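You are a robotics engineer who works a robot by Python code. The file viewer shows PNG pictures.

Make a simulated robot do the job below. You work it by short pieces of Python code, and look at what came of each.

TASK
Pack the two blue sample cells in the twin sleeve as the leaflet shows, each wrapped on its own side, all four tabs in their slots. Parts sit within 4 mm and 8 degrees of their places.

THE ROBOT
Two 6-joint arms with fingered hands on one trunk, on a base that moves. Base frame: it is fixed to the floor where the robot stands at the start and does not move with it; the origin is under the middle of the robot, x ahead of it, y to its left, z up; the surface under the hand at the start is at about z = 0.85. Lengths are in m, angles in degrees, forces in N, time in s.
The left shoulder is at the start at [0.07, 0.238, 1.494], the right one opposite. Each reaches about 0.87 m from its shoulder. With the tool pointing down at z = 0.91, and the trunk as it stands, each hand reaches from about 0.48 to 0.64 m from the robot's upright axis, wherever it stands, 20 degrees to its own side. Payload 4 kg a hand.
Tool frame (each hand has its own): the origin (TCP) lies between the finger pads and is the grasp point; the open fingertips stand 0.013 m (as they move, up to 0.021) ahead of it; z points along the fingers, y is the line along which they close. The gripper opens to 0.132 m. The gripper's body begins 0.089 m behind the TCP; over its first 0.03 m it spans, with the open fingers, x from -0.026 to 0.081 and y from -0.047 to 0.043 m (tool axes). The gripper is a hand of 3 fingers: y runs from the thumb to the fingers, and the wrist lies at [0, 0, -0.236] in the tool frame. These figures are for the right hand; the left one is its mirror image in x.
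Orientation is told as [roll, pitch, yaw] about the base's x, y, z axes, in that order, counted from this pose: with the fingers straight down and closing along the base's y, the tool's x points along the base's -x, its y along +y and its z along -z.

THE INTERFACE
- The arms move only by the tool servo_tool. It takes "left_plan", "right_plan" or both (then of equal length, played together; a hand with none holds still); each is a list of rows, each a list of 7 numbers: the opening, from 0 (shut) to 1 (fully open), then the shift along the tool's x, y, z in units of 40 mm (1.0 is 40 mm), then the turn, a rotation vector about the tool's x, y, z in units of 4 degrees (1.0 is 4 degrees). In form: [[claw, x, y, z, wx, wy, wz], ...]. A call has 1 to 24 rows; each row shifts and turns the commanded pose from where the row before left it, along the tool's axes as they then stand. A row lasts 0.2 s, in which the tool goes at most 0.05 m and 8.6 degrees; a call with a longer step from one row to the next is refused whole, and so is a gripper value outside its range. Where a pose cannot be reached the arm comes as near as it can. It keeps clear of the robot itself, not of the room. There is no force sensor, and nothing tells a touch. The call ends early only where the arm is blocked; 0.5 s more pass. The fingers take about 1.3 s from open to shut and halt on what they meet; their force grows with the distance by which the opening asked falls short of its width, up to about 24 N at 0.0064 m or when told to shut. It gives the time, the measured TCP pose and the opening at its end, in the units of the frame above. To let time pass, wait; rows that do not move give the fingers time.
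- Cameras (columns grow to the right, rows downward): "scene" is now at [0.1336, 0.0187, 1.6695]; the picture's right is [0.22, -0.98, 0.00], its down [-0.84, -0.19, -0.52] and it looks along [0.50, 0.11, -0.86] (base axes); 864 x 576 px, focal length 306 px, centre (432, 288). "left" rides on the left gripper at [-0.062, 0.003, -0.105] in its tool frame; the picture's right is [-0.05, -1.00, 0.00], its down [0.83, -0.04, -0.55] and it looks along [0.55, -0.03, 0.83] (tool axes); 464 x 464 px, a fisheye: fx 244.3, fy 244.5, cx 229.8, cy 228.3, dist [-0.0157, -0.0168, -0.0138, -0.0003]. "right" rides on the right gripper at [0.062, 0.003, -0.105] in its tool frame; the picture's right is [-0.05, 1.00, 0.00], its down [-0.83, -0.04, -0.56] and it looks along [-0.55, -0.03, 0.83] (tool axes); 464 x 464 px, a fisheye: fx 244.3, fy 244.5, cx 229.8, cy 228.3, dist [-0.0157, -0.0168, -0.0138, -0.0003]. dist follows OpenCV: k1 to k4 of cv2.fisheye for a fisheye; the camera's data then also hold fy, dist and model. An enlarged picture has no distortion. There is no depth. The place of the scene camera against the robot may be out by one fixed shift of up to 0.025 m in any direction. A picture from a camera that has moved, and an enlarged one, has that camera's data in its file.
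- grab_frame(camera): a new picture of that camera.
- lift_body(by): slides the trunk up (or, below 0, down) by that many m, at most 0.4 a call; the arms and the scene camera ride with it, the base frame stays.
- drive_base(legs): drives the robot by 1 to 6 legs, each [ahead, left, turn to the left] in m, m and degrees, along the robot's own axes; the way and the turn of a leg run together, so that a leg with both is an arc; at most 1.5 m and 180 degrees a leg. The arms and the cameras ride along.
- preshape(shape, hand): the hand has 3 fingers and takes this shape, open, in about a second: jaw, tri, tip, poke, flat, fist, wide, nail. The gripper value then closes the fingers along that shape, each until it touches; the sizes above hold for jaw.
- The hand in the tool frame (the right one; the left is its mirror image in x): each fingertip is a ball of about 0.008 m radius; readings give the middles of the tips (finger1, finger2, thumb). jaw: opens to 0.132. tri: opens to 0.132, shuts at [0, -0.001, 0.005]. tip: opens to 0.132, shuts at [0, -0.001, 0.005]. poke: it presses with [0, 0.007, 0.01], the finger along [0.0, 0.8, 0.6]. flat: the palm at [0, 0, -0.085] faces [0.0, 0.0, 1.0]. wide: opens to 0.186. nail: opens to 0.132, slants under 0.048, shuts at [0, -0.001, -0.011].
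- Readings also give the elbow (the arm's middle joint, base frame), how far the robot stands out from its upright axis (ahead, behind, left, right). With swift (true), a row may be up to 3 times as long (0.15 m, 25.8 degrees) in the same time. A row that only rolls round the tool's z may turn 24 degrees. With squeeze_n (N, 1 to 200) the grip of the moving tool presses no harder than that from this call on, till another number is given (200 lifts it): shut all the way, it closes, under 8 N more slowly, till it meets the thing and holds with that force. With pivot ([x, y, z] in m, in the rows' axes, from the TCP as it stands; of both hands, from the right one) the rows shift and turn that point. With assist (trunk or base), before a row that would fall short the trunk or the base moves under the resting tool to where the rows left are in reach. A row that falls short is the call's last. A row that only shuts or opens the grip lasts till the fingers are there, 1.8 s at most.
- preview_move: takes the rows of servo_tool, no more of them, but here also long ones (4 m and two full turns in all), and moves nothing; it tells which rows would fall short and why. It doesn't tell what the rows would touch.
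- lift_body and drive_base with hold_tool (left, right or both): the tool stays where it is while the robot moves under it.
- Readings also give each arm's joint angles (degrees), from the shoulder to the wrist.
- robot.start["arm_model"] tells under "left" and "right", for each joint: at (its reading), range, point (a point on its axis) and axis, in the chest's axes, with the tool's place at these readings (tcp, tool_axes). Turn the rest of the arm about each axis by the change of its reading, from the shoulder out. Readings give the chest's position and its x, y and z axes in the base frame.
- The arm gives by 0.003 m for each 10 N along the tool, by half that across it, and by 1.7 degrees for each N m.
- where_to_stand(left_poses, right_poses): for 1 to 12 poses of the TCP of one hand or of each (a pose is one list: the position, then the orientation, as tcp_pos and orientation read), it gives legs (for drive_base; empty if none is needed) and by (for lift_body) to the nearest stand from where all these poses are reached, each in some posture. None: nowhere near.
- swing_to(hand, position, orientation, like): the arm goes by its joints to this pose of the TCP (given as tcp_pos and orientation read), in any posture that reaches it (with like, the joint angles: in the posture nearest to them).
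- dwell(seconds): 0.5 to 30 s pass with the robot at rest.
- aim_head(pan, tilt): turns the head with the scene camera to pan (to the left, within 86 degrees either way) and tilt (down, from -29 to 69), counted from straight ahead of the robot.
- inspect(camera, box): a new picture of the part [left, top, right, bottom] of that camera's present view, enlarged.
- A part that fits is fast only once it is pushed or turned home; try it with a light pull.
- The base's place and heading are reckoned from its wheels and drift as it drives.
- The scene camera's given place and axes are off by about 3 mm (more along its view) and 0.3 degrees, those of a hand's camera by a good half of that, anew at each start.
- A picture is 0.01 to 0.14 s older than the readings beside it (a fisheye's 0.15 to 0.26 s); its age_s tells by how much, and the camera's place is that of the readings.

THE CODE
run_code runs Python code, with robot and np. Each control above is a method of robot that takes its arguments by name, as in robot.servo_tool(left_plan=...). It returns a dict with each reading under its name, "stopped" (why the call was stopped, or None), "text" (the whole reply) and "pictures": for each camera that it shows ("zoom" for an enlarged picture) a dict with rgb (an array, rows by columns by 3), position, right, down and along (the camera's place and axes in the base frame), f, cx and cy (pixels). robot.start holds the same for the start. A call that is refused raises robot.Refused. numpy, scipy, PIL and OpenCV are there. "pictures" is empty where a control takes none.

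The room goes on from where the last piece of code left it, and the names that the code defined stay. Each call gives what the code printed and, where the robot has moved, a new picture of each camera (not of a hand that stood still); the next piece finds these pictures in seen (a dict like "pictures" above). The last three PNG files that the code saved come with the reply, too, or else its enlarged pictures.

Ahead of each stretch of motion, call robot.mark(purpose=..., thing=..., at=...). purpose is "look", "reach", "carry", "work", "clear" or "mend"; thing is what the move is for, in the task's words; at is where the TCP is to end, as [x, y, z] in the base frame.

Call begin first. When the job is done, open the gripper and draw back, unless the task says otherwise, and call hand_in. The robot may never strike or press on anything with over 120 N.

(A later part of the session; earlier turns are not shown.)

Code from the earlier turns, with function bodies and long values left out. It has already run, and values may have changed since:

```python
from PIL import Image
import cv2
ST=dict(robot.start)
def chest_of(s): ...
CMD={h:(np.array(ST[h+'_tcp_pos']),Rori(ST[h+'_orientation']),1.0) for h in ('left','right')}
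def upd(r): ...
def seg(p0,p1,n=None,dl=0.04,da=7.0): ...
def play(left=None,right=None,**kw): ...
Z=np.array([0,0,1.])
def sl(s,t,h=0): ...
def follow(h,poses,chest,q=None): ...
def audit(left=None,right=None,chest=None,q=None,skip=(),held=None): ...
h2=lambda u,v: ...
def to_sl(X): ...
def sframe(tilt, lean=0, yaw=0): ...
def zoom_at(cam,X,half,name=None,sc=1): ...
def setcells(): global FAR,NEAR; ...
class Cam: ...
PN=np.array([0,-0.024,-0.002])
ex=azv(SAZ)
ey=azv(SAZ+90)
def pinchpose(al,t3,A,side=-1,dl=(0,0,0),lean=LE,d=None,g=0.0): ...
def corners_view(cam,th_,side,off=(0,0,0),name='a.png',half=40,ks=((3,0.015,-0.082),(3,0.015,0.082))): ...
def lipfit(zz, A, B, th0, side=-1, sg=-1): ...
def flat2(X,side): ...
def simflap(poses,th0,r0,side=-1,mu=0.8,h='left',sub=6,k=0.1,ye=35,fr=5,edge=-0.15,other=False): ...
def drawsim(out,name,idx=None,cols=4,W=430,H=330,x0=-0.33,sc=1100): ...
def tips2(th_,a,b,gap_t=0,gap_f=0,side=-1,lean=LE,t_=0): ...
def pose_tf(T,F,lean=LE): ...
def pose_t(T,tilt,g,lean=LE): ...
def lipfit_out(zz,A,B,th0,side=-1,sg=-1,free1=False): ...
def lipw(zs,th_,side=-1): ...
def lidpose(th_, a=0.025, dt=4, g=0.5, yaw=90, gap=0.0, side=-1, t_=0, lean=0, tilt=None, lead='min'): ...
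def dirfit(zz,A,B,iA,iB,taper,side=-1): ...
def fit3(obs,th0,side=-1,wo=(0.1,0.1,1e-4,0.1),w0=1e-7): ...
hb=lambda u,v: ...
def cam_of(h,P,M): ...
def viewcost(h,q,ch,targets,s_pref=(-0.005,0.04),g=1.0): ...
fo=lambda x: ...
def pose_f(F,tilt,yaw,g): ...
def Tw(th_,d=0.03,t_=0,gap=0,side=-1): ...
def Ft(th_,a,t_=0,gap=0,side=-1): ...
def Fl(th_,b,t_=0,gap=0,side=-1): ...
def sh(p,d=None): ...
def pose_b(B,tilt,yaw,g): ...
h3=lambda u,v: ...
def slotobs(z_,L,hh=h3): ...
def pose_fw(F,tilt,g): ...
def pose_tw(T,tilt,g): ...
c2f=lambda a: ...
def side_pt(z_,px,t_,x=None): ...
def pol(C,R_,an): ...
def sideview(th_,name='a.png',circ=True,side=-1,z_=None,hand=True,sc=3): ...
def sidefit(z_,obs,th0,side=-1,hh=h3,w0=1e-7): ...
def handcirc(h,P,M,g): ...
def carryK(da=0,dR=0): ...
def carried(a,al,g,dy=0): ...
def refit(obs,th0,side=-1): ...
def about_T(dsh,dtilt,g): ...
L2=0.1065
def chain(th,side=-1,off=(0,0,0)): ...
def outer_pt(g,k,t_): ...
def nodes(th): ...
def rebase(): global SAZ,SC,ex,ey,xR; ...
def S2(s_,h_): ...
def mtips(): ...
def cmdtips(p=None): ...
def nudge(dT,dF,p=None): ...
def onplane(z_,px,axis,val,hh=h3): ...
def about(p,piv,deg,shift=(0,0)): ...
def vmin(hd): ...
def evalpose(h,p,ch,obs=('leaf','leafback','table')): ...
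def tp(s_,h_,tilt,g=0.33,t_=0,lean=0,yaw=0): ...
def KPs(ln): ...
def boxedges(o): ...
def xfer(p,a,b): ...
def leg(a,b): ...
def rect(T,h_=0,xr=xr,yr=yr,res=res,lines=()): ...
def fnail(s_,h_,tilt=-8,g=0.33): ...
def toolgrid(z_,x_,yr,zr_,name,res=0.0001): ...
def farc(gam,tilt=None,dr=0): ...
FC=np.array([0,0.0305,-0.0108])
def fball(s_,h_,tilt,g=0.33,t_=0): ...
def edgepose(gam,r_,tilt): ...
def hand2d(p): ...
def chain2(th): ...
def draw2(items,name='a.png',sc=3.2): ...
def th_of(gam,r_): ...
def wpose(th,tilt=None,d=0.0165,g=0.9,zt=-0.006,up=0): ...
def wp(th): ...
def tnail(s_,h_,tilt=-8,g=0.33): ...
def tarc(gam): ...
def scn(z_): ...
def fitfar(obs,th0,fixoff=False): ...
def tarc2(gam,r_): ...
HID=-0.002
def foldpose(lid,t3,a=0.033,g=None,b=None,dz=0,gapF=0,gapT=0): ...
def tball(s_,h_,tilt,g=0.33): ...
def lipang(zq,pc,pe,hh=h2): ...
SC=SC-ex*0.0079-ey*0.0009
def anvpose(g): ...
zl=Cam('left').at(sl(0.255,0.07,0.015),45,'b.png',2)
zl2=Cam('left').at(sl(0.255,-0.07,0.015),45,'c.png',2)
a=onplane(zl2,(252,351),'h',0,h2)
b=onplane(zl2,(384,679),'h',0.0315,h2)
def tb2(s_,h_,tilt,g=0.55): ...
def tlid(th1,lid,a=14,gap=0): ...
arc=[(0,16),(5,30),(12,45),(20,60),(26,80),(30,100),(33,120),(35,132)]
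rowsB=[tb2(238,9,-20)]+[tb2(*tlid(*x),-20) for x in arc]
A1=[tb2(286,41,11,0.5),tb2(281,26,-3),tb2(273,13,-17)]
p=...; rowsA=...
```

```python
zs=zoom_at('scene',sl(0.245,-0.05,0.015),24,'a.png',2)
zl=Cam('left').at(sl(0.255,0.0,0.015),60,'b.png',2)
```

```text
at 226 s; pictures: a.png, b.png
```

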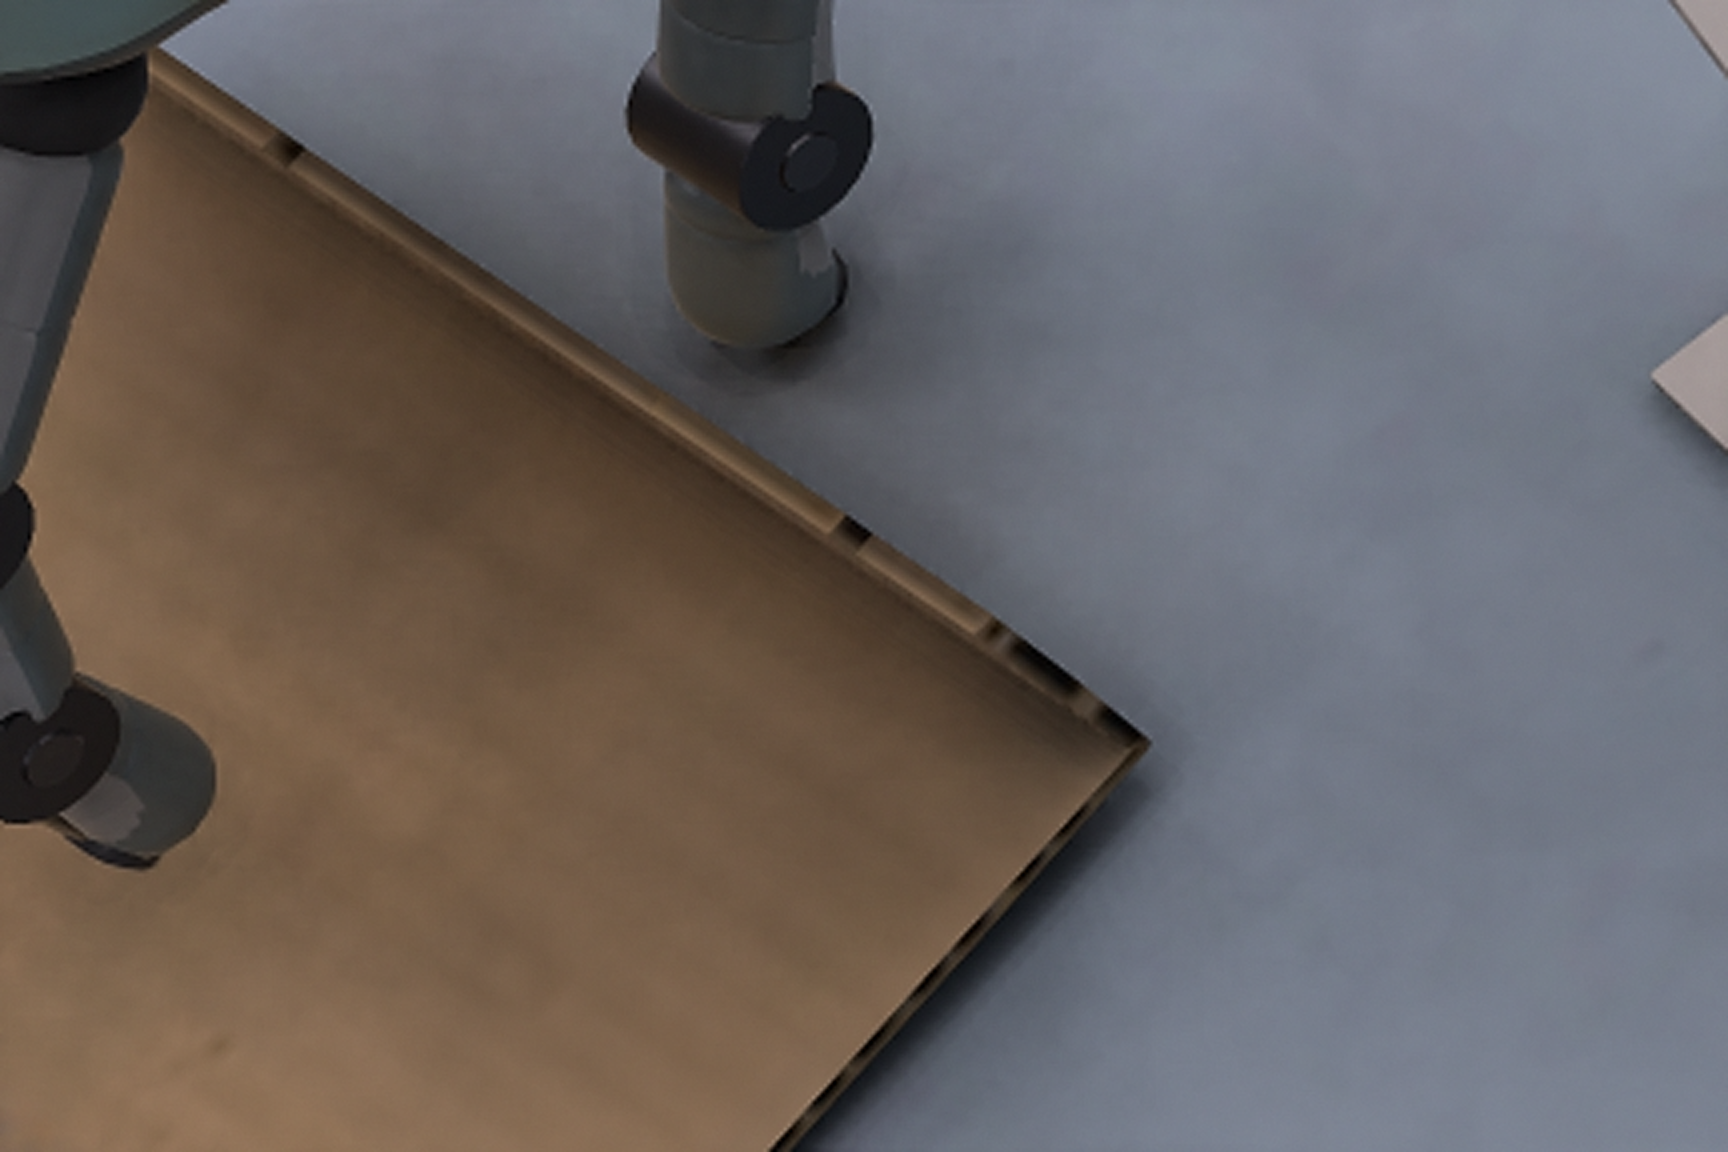

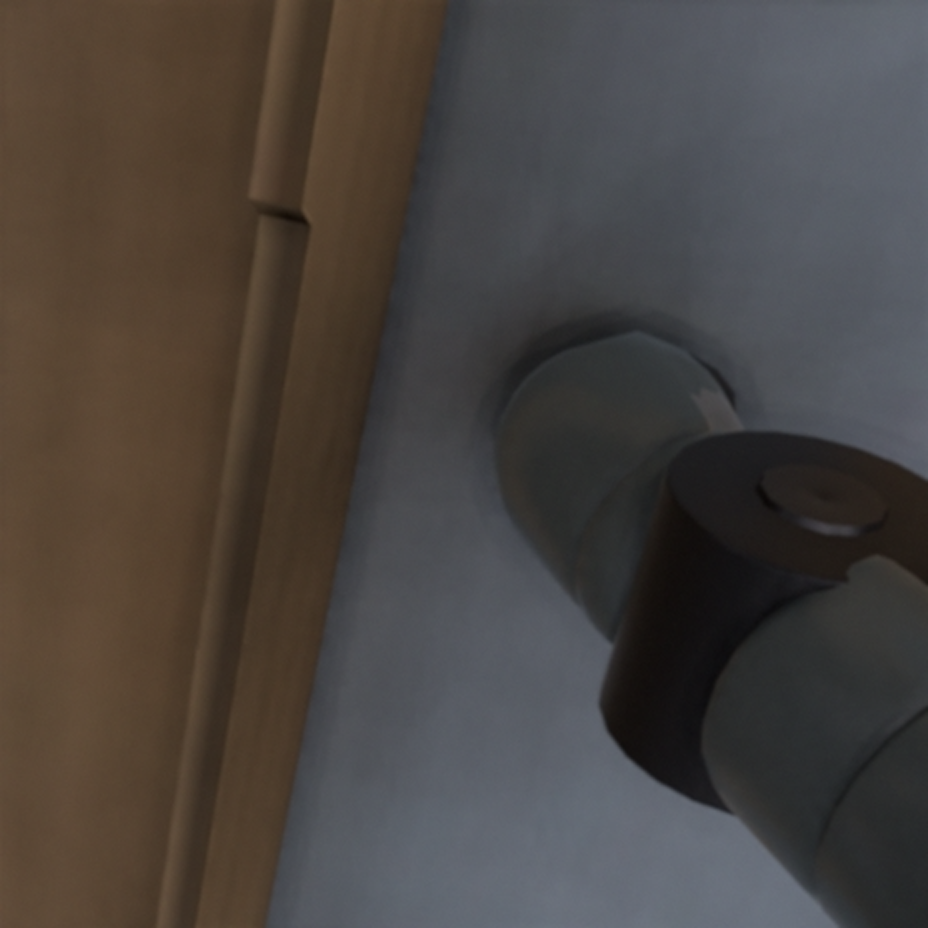

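```python
lipang(scn(zs),(1145,744),(987,630))
print(onplane(scn(zs),(1152,743),'t',-0.082,h2),onplane(scn(zs),(790,1151),'t',-0.082,h2))
print(FC)
```

```text
crease [254.  -82.    3.8] edge [249.  -79.5  35.9] len 32.5 abs angle 98.9
[254.6 -82.    3. ] [197.2 -82.   -1.8]
[ 0.      0.0305 -0.0108]
at 226 s; pictures: none, as the robot has not moved
```

```python
HID=-0.0025
def tb2(s_,h_,tilt,g=0.55):
    M=sframe(tilt,0,180); zt=np.interp(g,[0.15,0.33,0.364,0.42,0.55,1],[-0.0134,-0.012,-0.0115,-0.0073,0.0037,0.004])
    return (sl(s_/1000+HID,0,h_/1000)-M@np.array([0,-(g*0.066+0.0087),zt]),M,g)
rows=[tb2(267,9.8,-17),tb2(262,9.8,-17),tb2(261.8,9.8,-17)]+[tb2(s_,h_,-17,g) for s_,h_,g in [(261.8,9.6,.514),(261.6,9.6,.478),(261.2,9.2,.442),(260.6,8.5,.406),(259.6,7.3,.37),(258.5,6.2,.33)]]
audit(left=rows)
robot.mark(purpose='work',thing='far flap',at=rows[-1][0].tolist())
play(left=rows)
mtips(); print(ST['left_fingertips'])
zs=zoom_at('scene',sl(0.245,-0.05,0.015),24,'a.png',2)
zl=Cam('left').at(sl(0.255,0.0,0.015),60,'b.png',2)
```

```text
left 9 rows; unreachable 0 margin 18.5 maxstep 2.0 end q [ 24.  29.   0.  46.  16. -89. 142.]
  clear {'table': -0.014, 'glass': 0.237, 'leaf': 0.054, 'leafback': 0.083, 'leafbase': 0.094, 'cellN': 0.176, 'cellF': 0.06}
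  arm-arm 0.345 at row 0
left at [0.6273 0.206  0.8628] err mm [4.9 3.9 6.8] deg [ 0.4 -0.4 -0.3] grip 0.0659 t 228.7
tips [[209.1, 12.8, 17.6], [205.2, -12.0, 16.3], [249.9, 0.5, 7.2]] cmd-meas [-6.2 -0.2 -6.8]
[[-0.0125, 0.0217, -0.0011], [0.0123, 0.025, 0.0012], [-0.0004, -0.0204, -0.0026]]
at 229 s; pictures: scene, left, a.png, b.png
```

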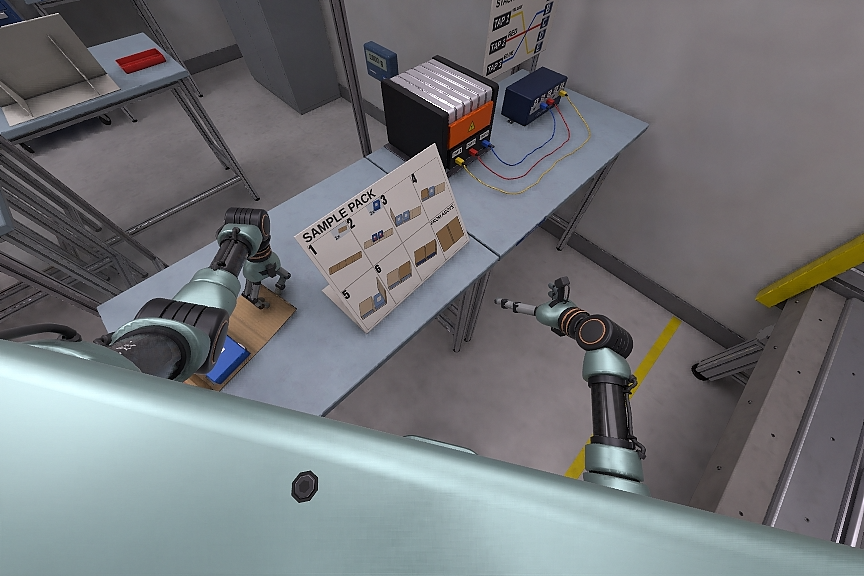

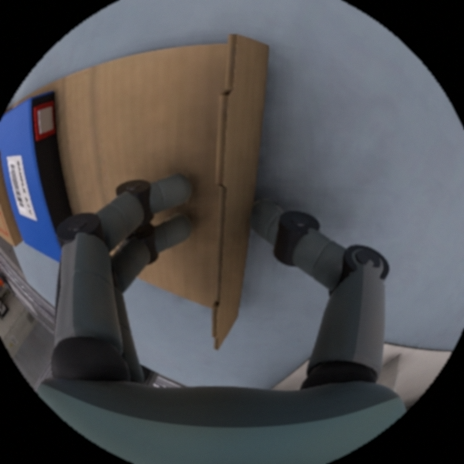

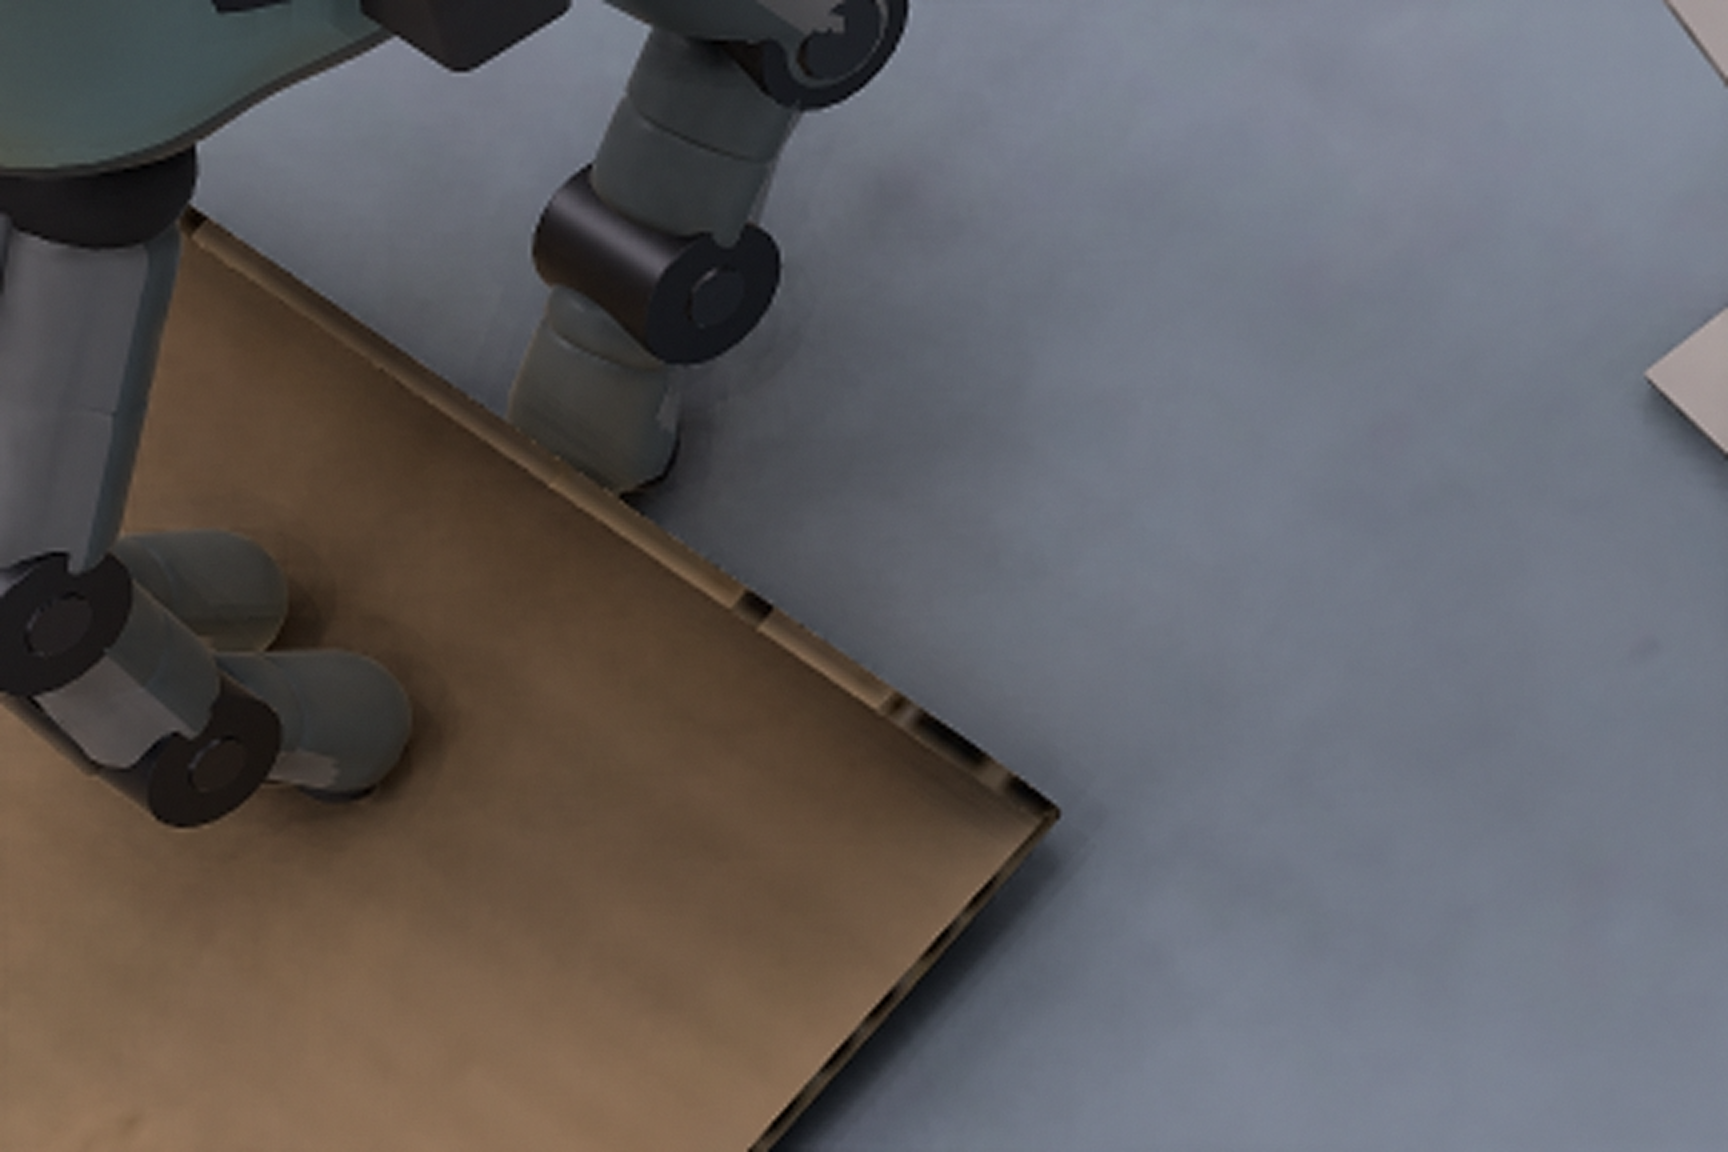

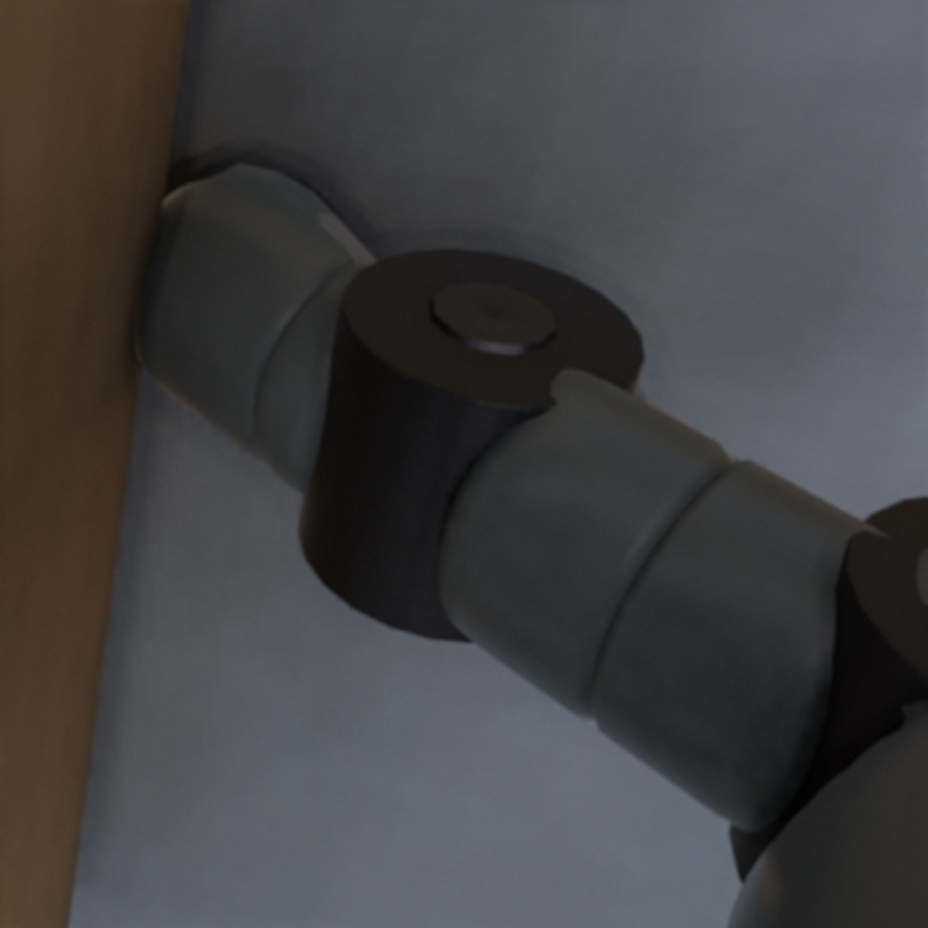

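```python
lipang(scn(zs),(1053,815),(891,708))
print(onplane(scn(zs),(1060,814),'t',-0.082,h2),onplane(scn(zs),(768,1151),'t',-0.082,h2))
zg=zoom_at('scene',sl(0.1,-0.06,0.0),50,'b.png',2)
r=upd(robot.grab_frame(camera='left')) if False else robot.grab_frame(camera='left')
print(r.get('left_fingertips'),r.get('left_grip_width'))
Image.fromarray(cv2.resize(r['pictures']['left']['rgb'],None,fx=2,fy=2,interpolation=cv2.INTER_CUBIC)).save('c.png')
print(PN)
```

```text
crease [241.7 -82.    6. ] edge [236.4 -79.5  37.3] len 31.7 abs angle 99.6
[242.3 -82.    5.1] [195.8 -82.    0.2]
None None
[ 0.    -0.024 -0.002]
at 229 s; pictures: b.png, c.png
```

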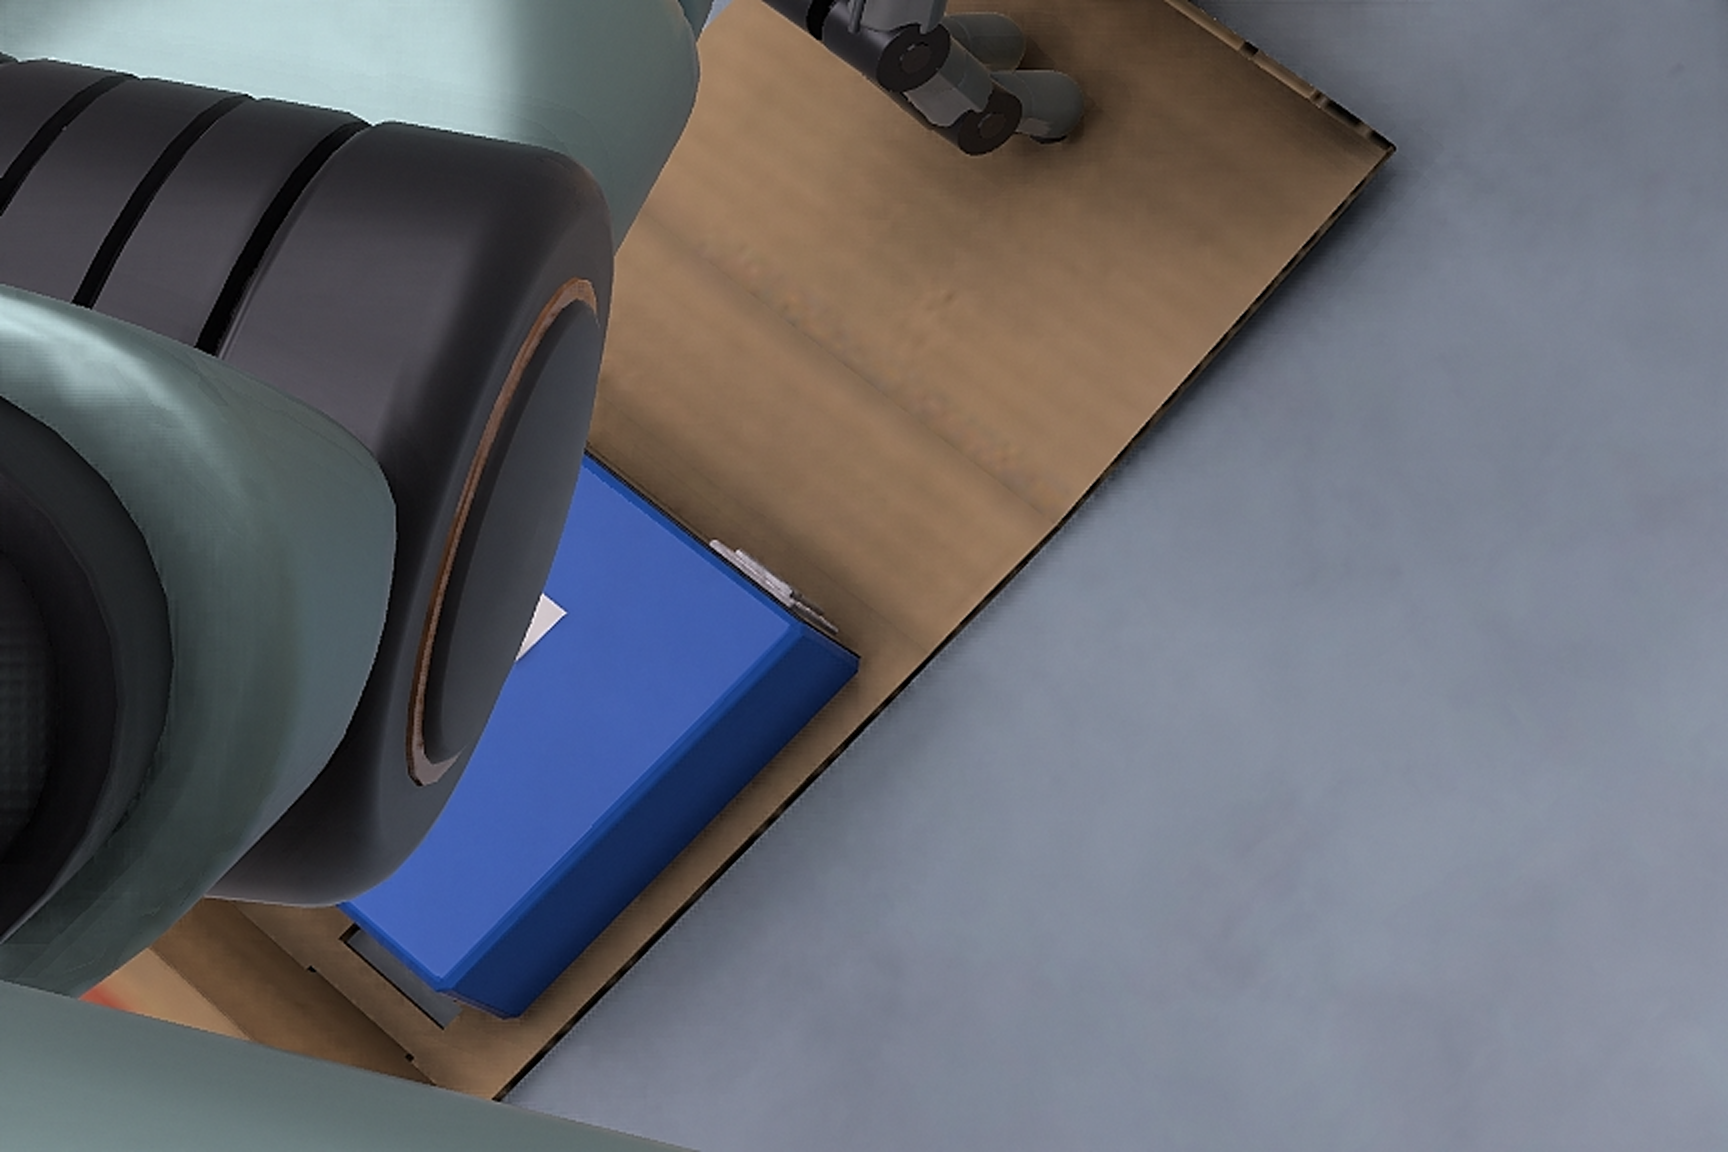

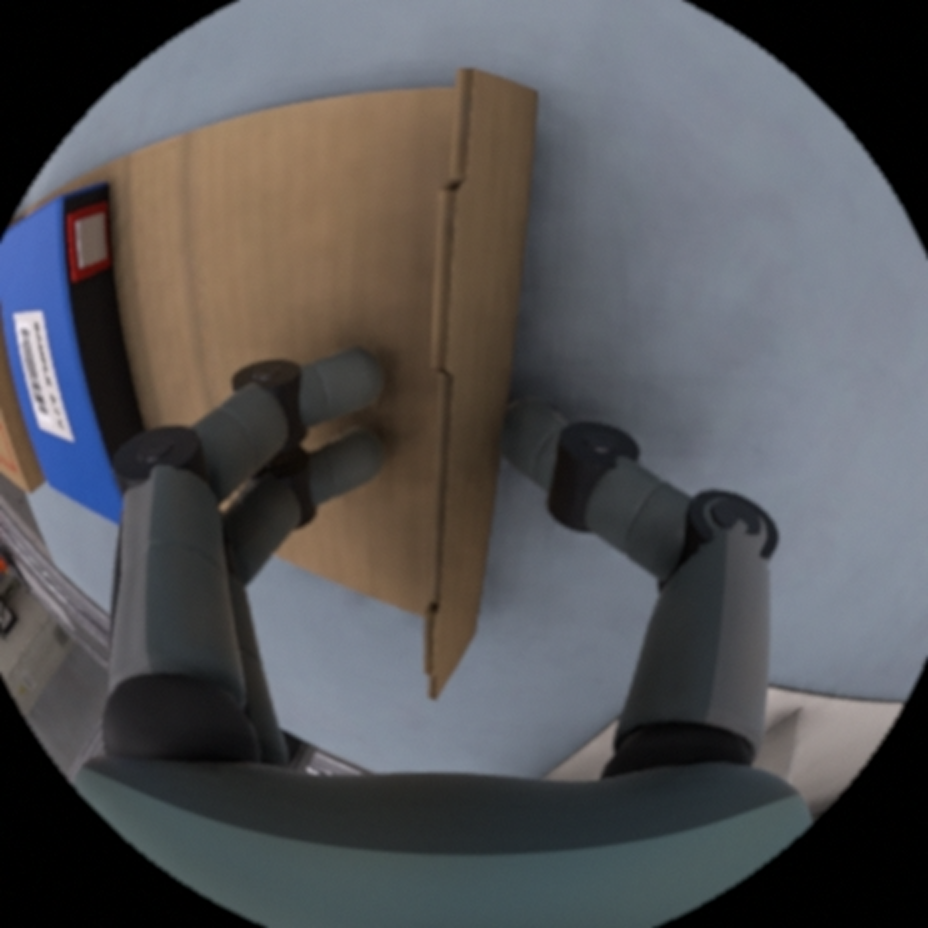

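```python
pa=[onplane(scn(zg),px,'h',0,h2) for px in [(339,937),(443,1029)]]; print(pa)
ds=np.mean([p[0] for p in pa])-3.4+0.4; dt=np.mean([pa[0][1]+28,pa[1][1]+62])+0.3; print(ds,dt)
SC=SC+ex*ds/1000+ey*dt/1000; setcells()
P0,M0,g0=CMD['left']
robot.mark(purpose='mend',thing='far flap',at=(P0+Z*0.007).tolist())
play(left=[(P0+Z*0.004-ex*0.001,M0,g0),(P0+Z*0.007-ex*0.002,M0,g0),(P0+Z*0.007-ex*0.002,M0,g0)])
mtips(); print(ST['left_fingertips'])
zs=zoom_at('scene',sl(0.245,-0.05,0.015),24,'a.png',2)
zl=Cam('left').at(sl(0.255,0.0,0.015),60,'b.png',2)
```

```text
[array([ -8.6, -27.8,   0. ]), array([ -9. , -62.1,   0. ])]
-11.8 0.3499999999999989
left at [0.6203 0.199  0.8636] err mm [-0.5 -1.9  0.6] deg [-0.2  0.1 -0.1] grip 0.0173 t 229.8
tips [[219.5, 10.4, 30.7], [218.0, -14.2, 29.6], [252.0, -1.5, 20.1]] cmd-meas [ 1.6  1.2 -0.6]
[[-0.0119, 0.0173, -0.0151], [0.0127, 0.0184, -0.0135], [-0.0001, -0.0169, -0.0145]]
at 230 s; pictures: scene, left, a.png, b.png
```

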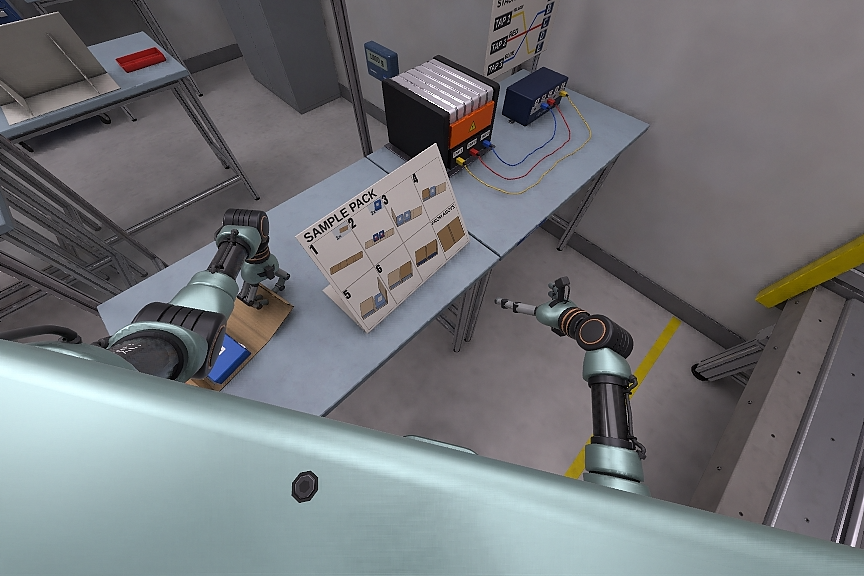

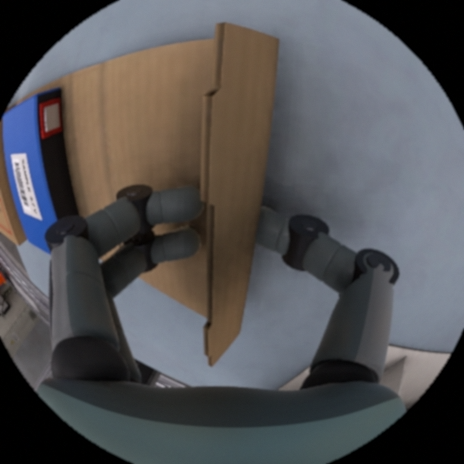

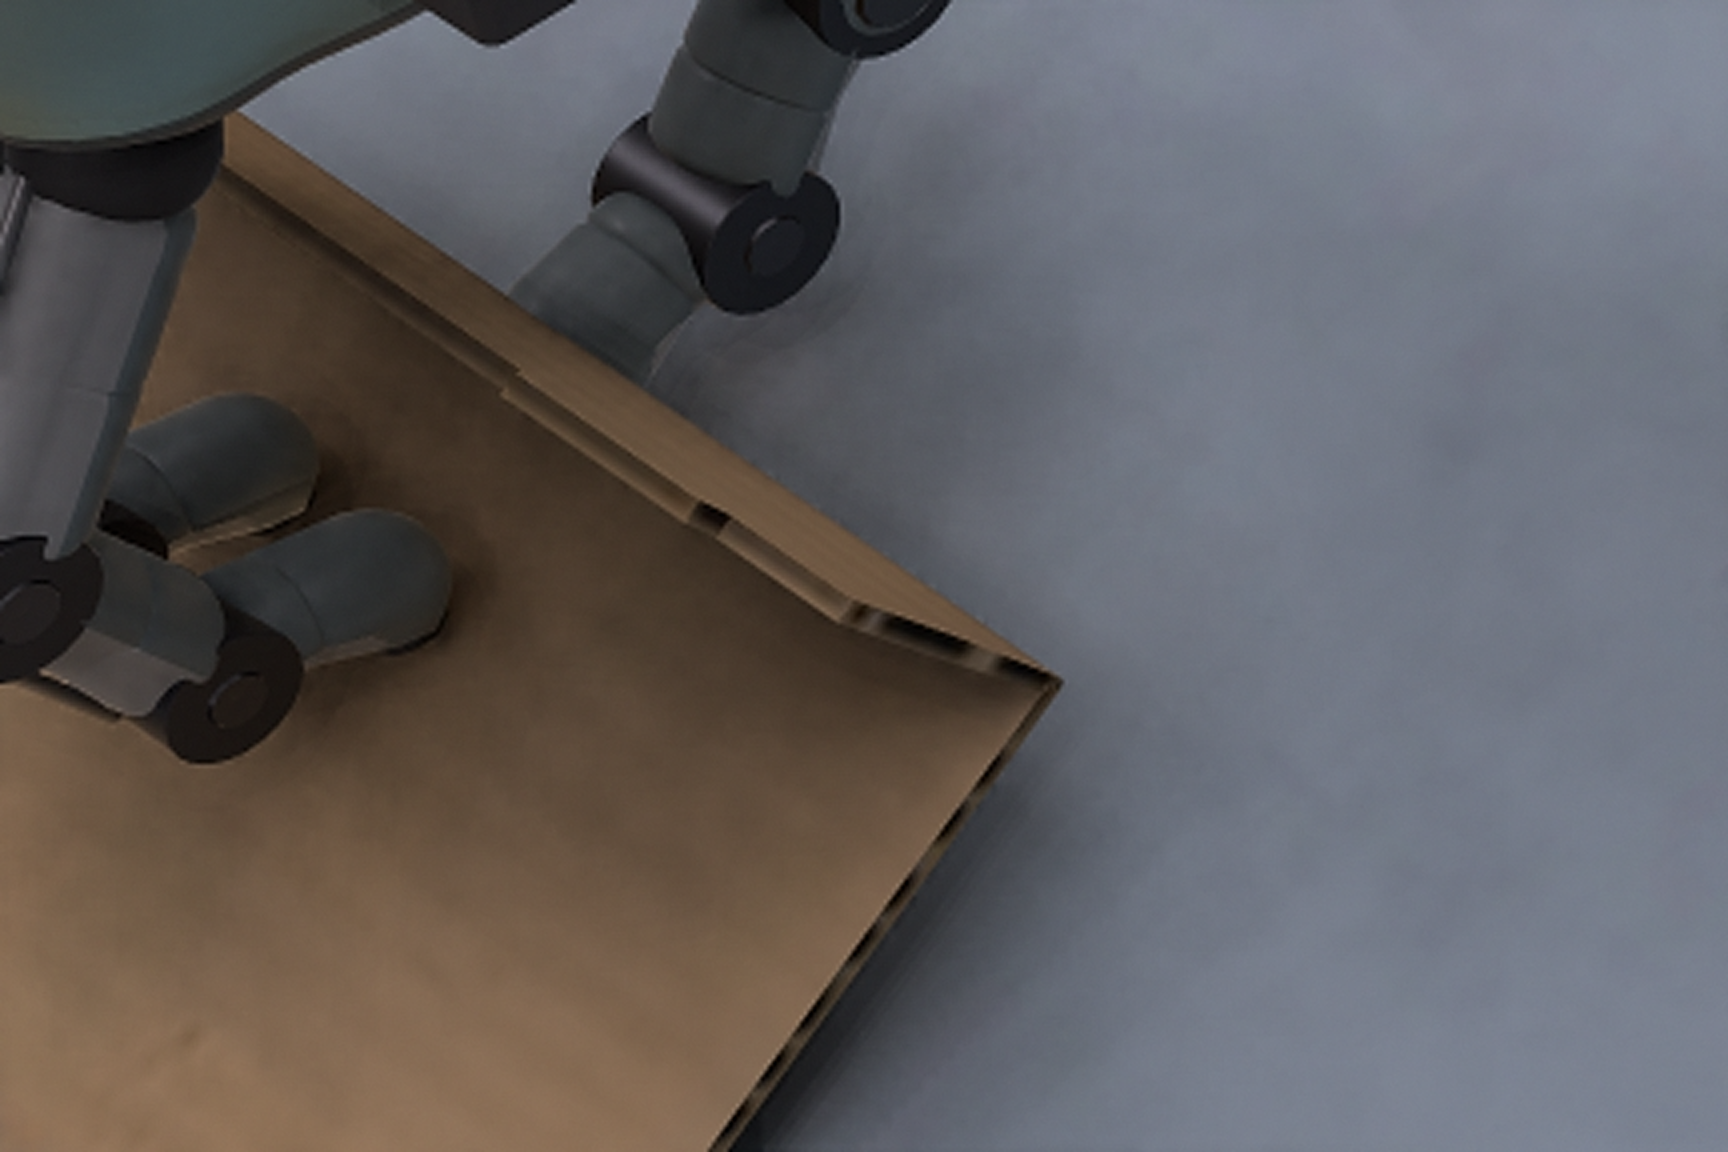

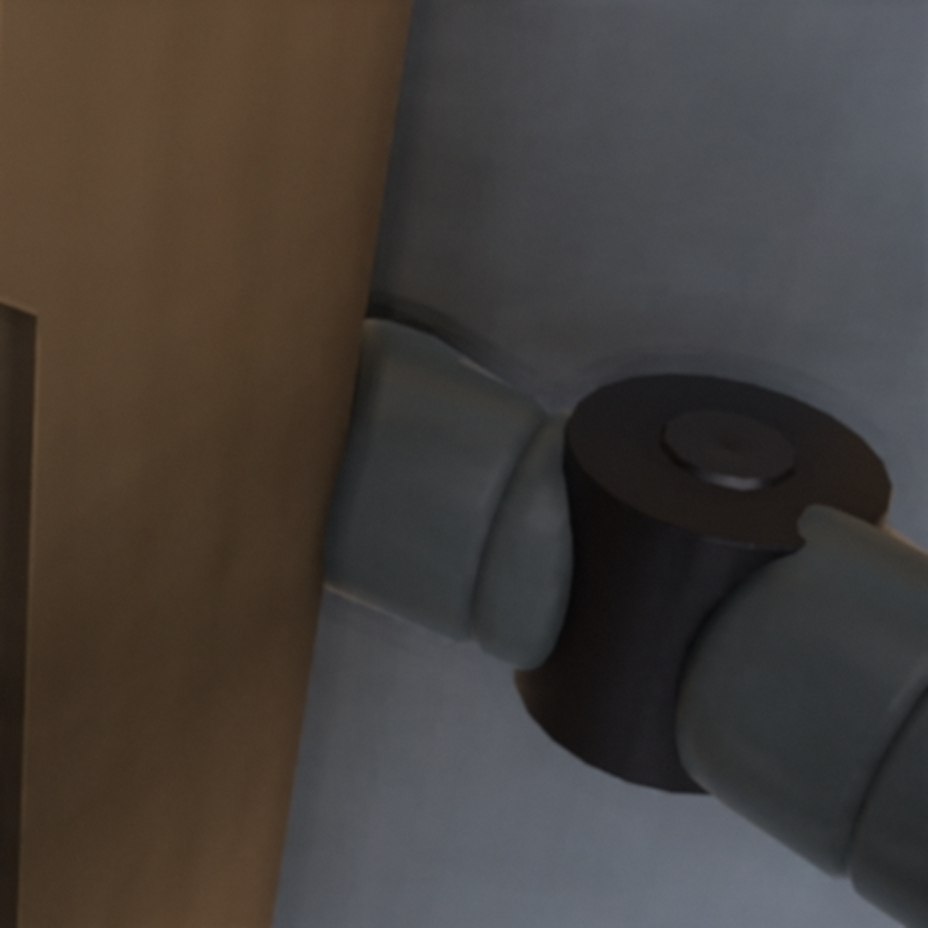

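```python
lipang(scn(zs),(1056,684),(851,614))
print(onplane(scn(zs),(1064,682),'t',-0.082,h2),onplane(scn(zs),(724,1151),'t',-0.082,h2))
zg=zoom_at('scene',sl(0.1,-0.06,0.0),50,'b.png',2)
r=robot.grab_frame(camera='left')
Image.fromarray(cv2.resize(r['pictures']['left']['rgb'],None,fx=2,fy=2,interpolation=cv2.INTER_CUBIC)).save('c.png')
print({k:v for k,v in r.items() if k!='pictures'})
```

```text
crease [249.9 -82.   24. ] edge [239.  -79.5  54.8] len 32.7 abs angle 109.5
[250.7 -82.   23.2] [192.4 -82.    7.4]
{'stopped': None, 'text': 'taken', 'taken': ''}
at 230 s; pictures: b.png, c.png
```

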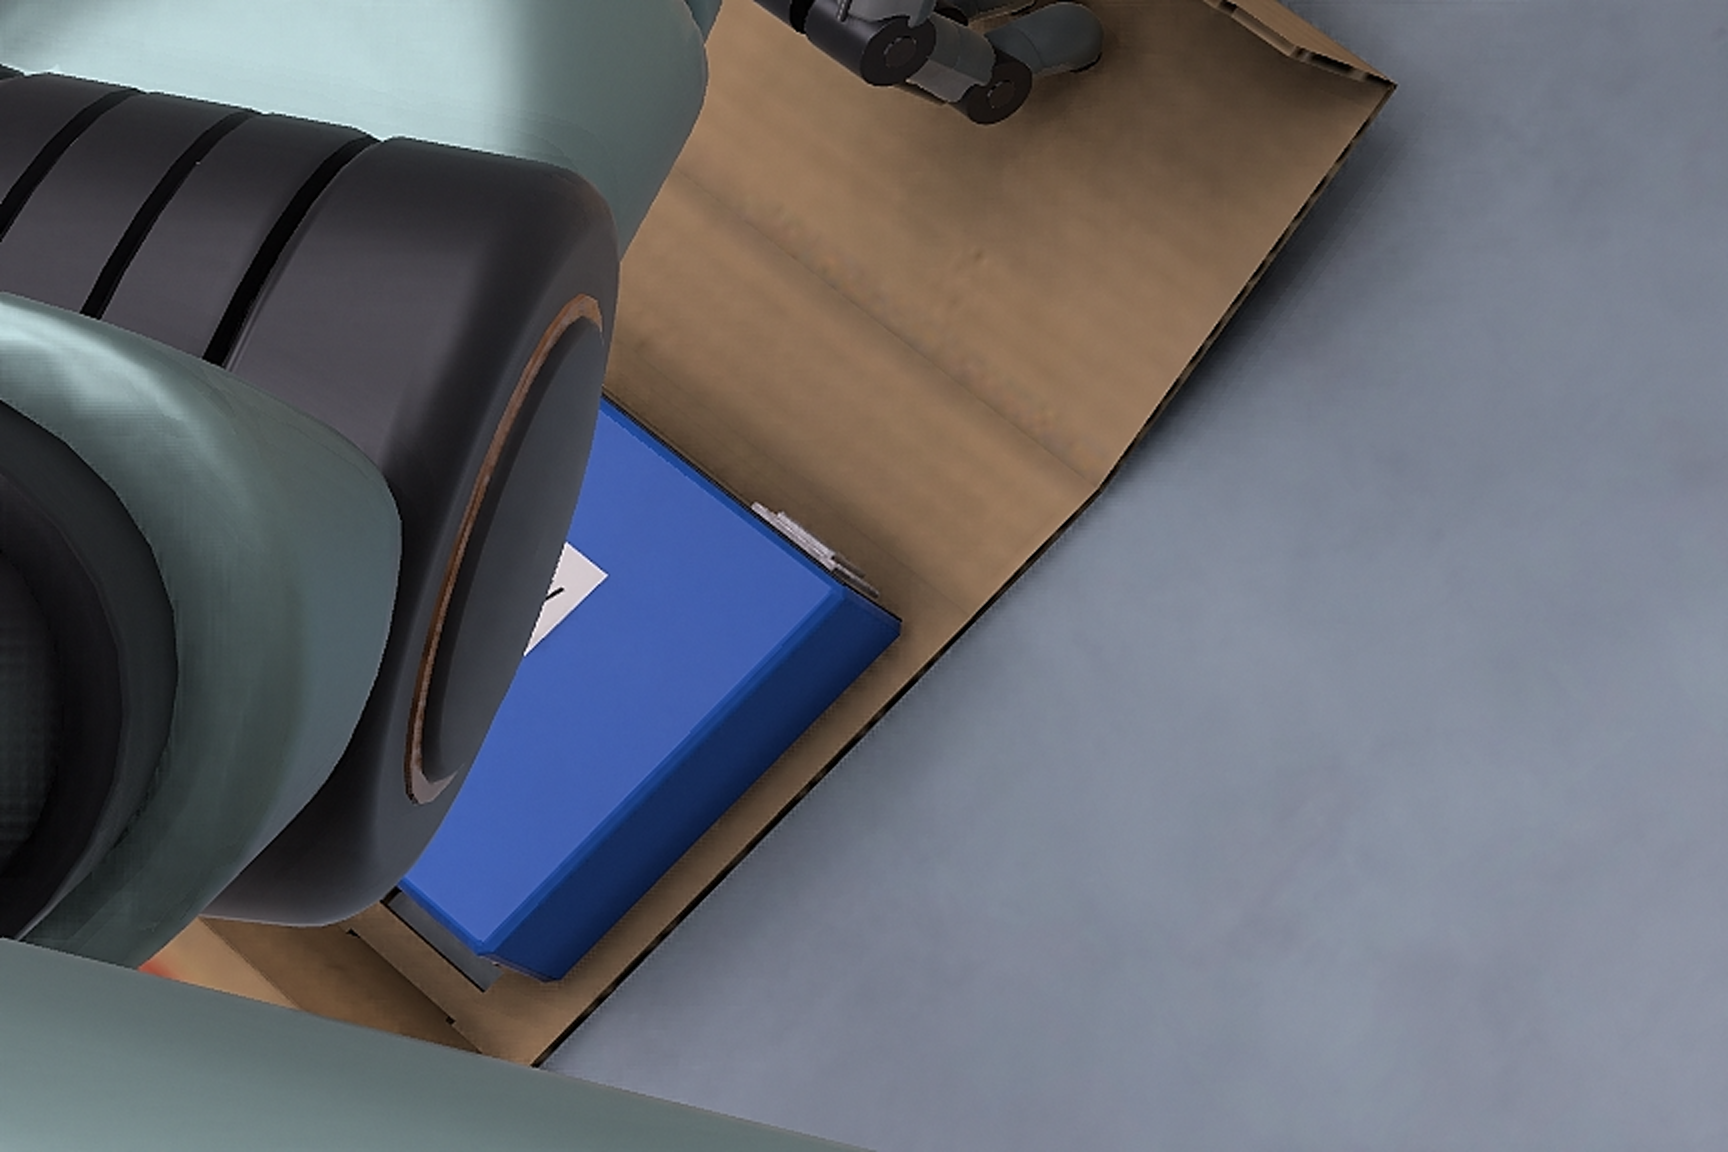

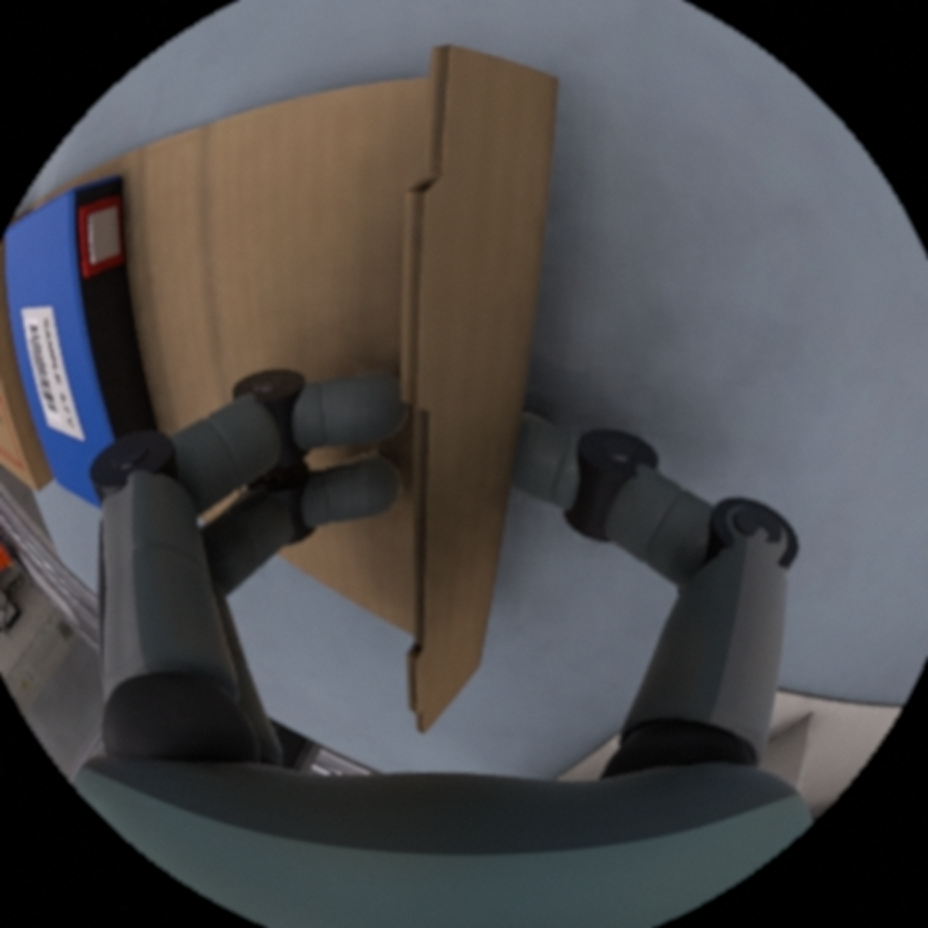

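```python
print([onplane(scn(zg),px,'h',0,h2) for px in [(381,900),(485,991)]])
P0,M0,g0=CMD['left']
rows=[(P0+ex*a/1000+Z*b/1000,M0,g0) for a,b in [(-6,3.5),(-15,7),(-25,11)]]
robot.mark(purpose='work',thing='far flap',at=rows[-1][0].tolist())
play(left=rows)
mtips(); print(ST['left_fingertips'])
zs=zoom_at('scene',sl(0.2,-0.05,0.03),45,'a.png',2)
```

```text
[array([  2.9, -28.4,   0. ]), array([  2.7, -62.4,   0. ])]
left at [0.6017 0.1885 0.8744] err mm [0.9 2.5 0.4] deg [-0.1  0.1 -0.2] grip 0.0239 t 231.1
tips [[192.2, 13.3, 38.5], [191.9, -10.6, 37.9], [236.9, 1.3, 25.0]] cmd-meas [-2.2 -1.5 -0.4]
[[-0.0121, 0.0223, -0.0104], [0.0118, 0.0223, -0.0097], [-0.0003, -0.0245, -0.0106]]
at 231 s; pictures: scene, left, a.png
```

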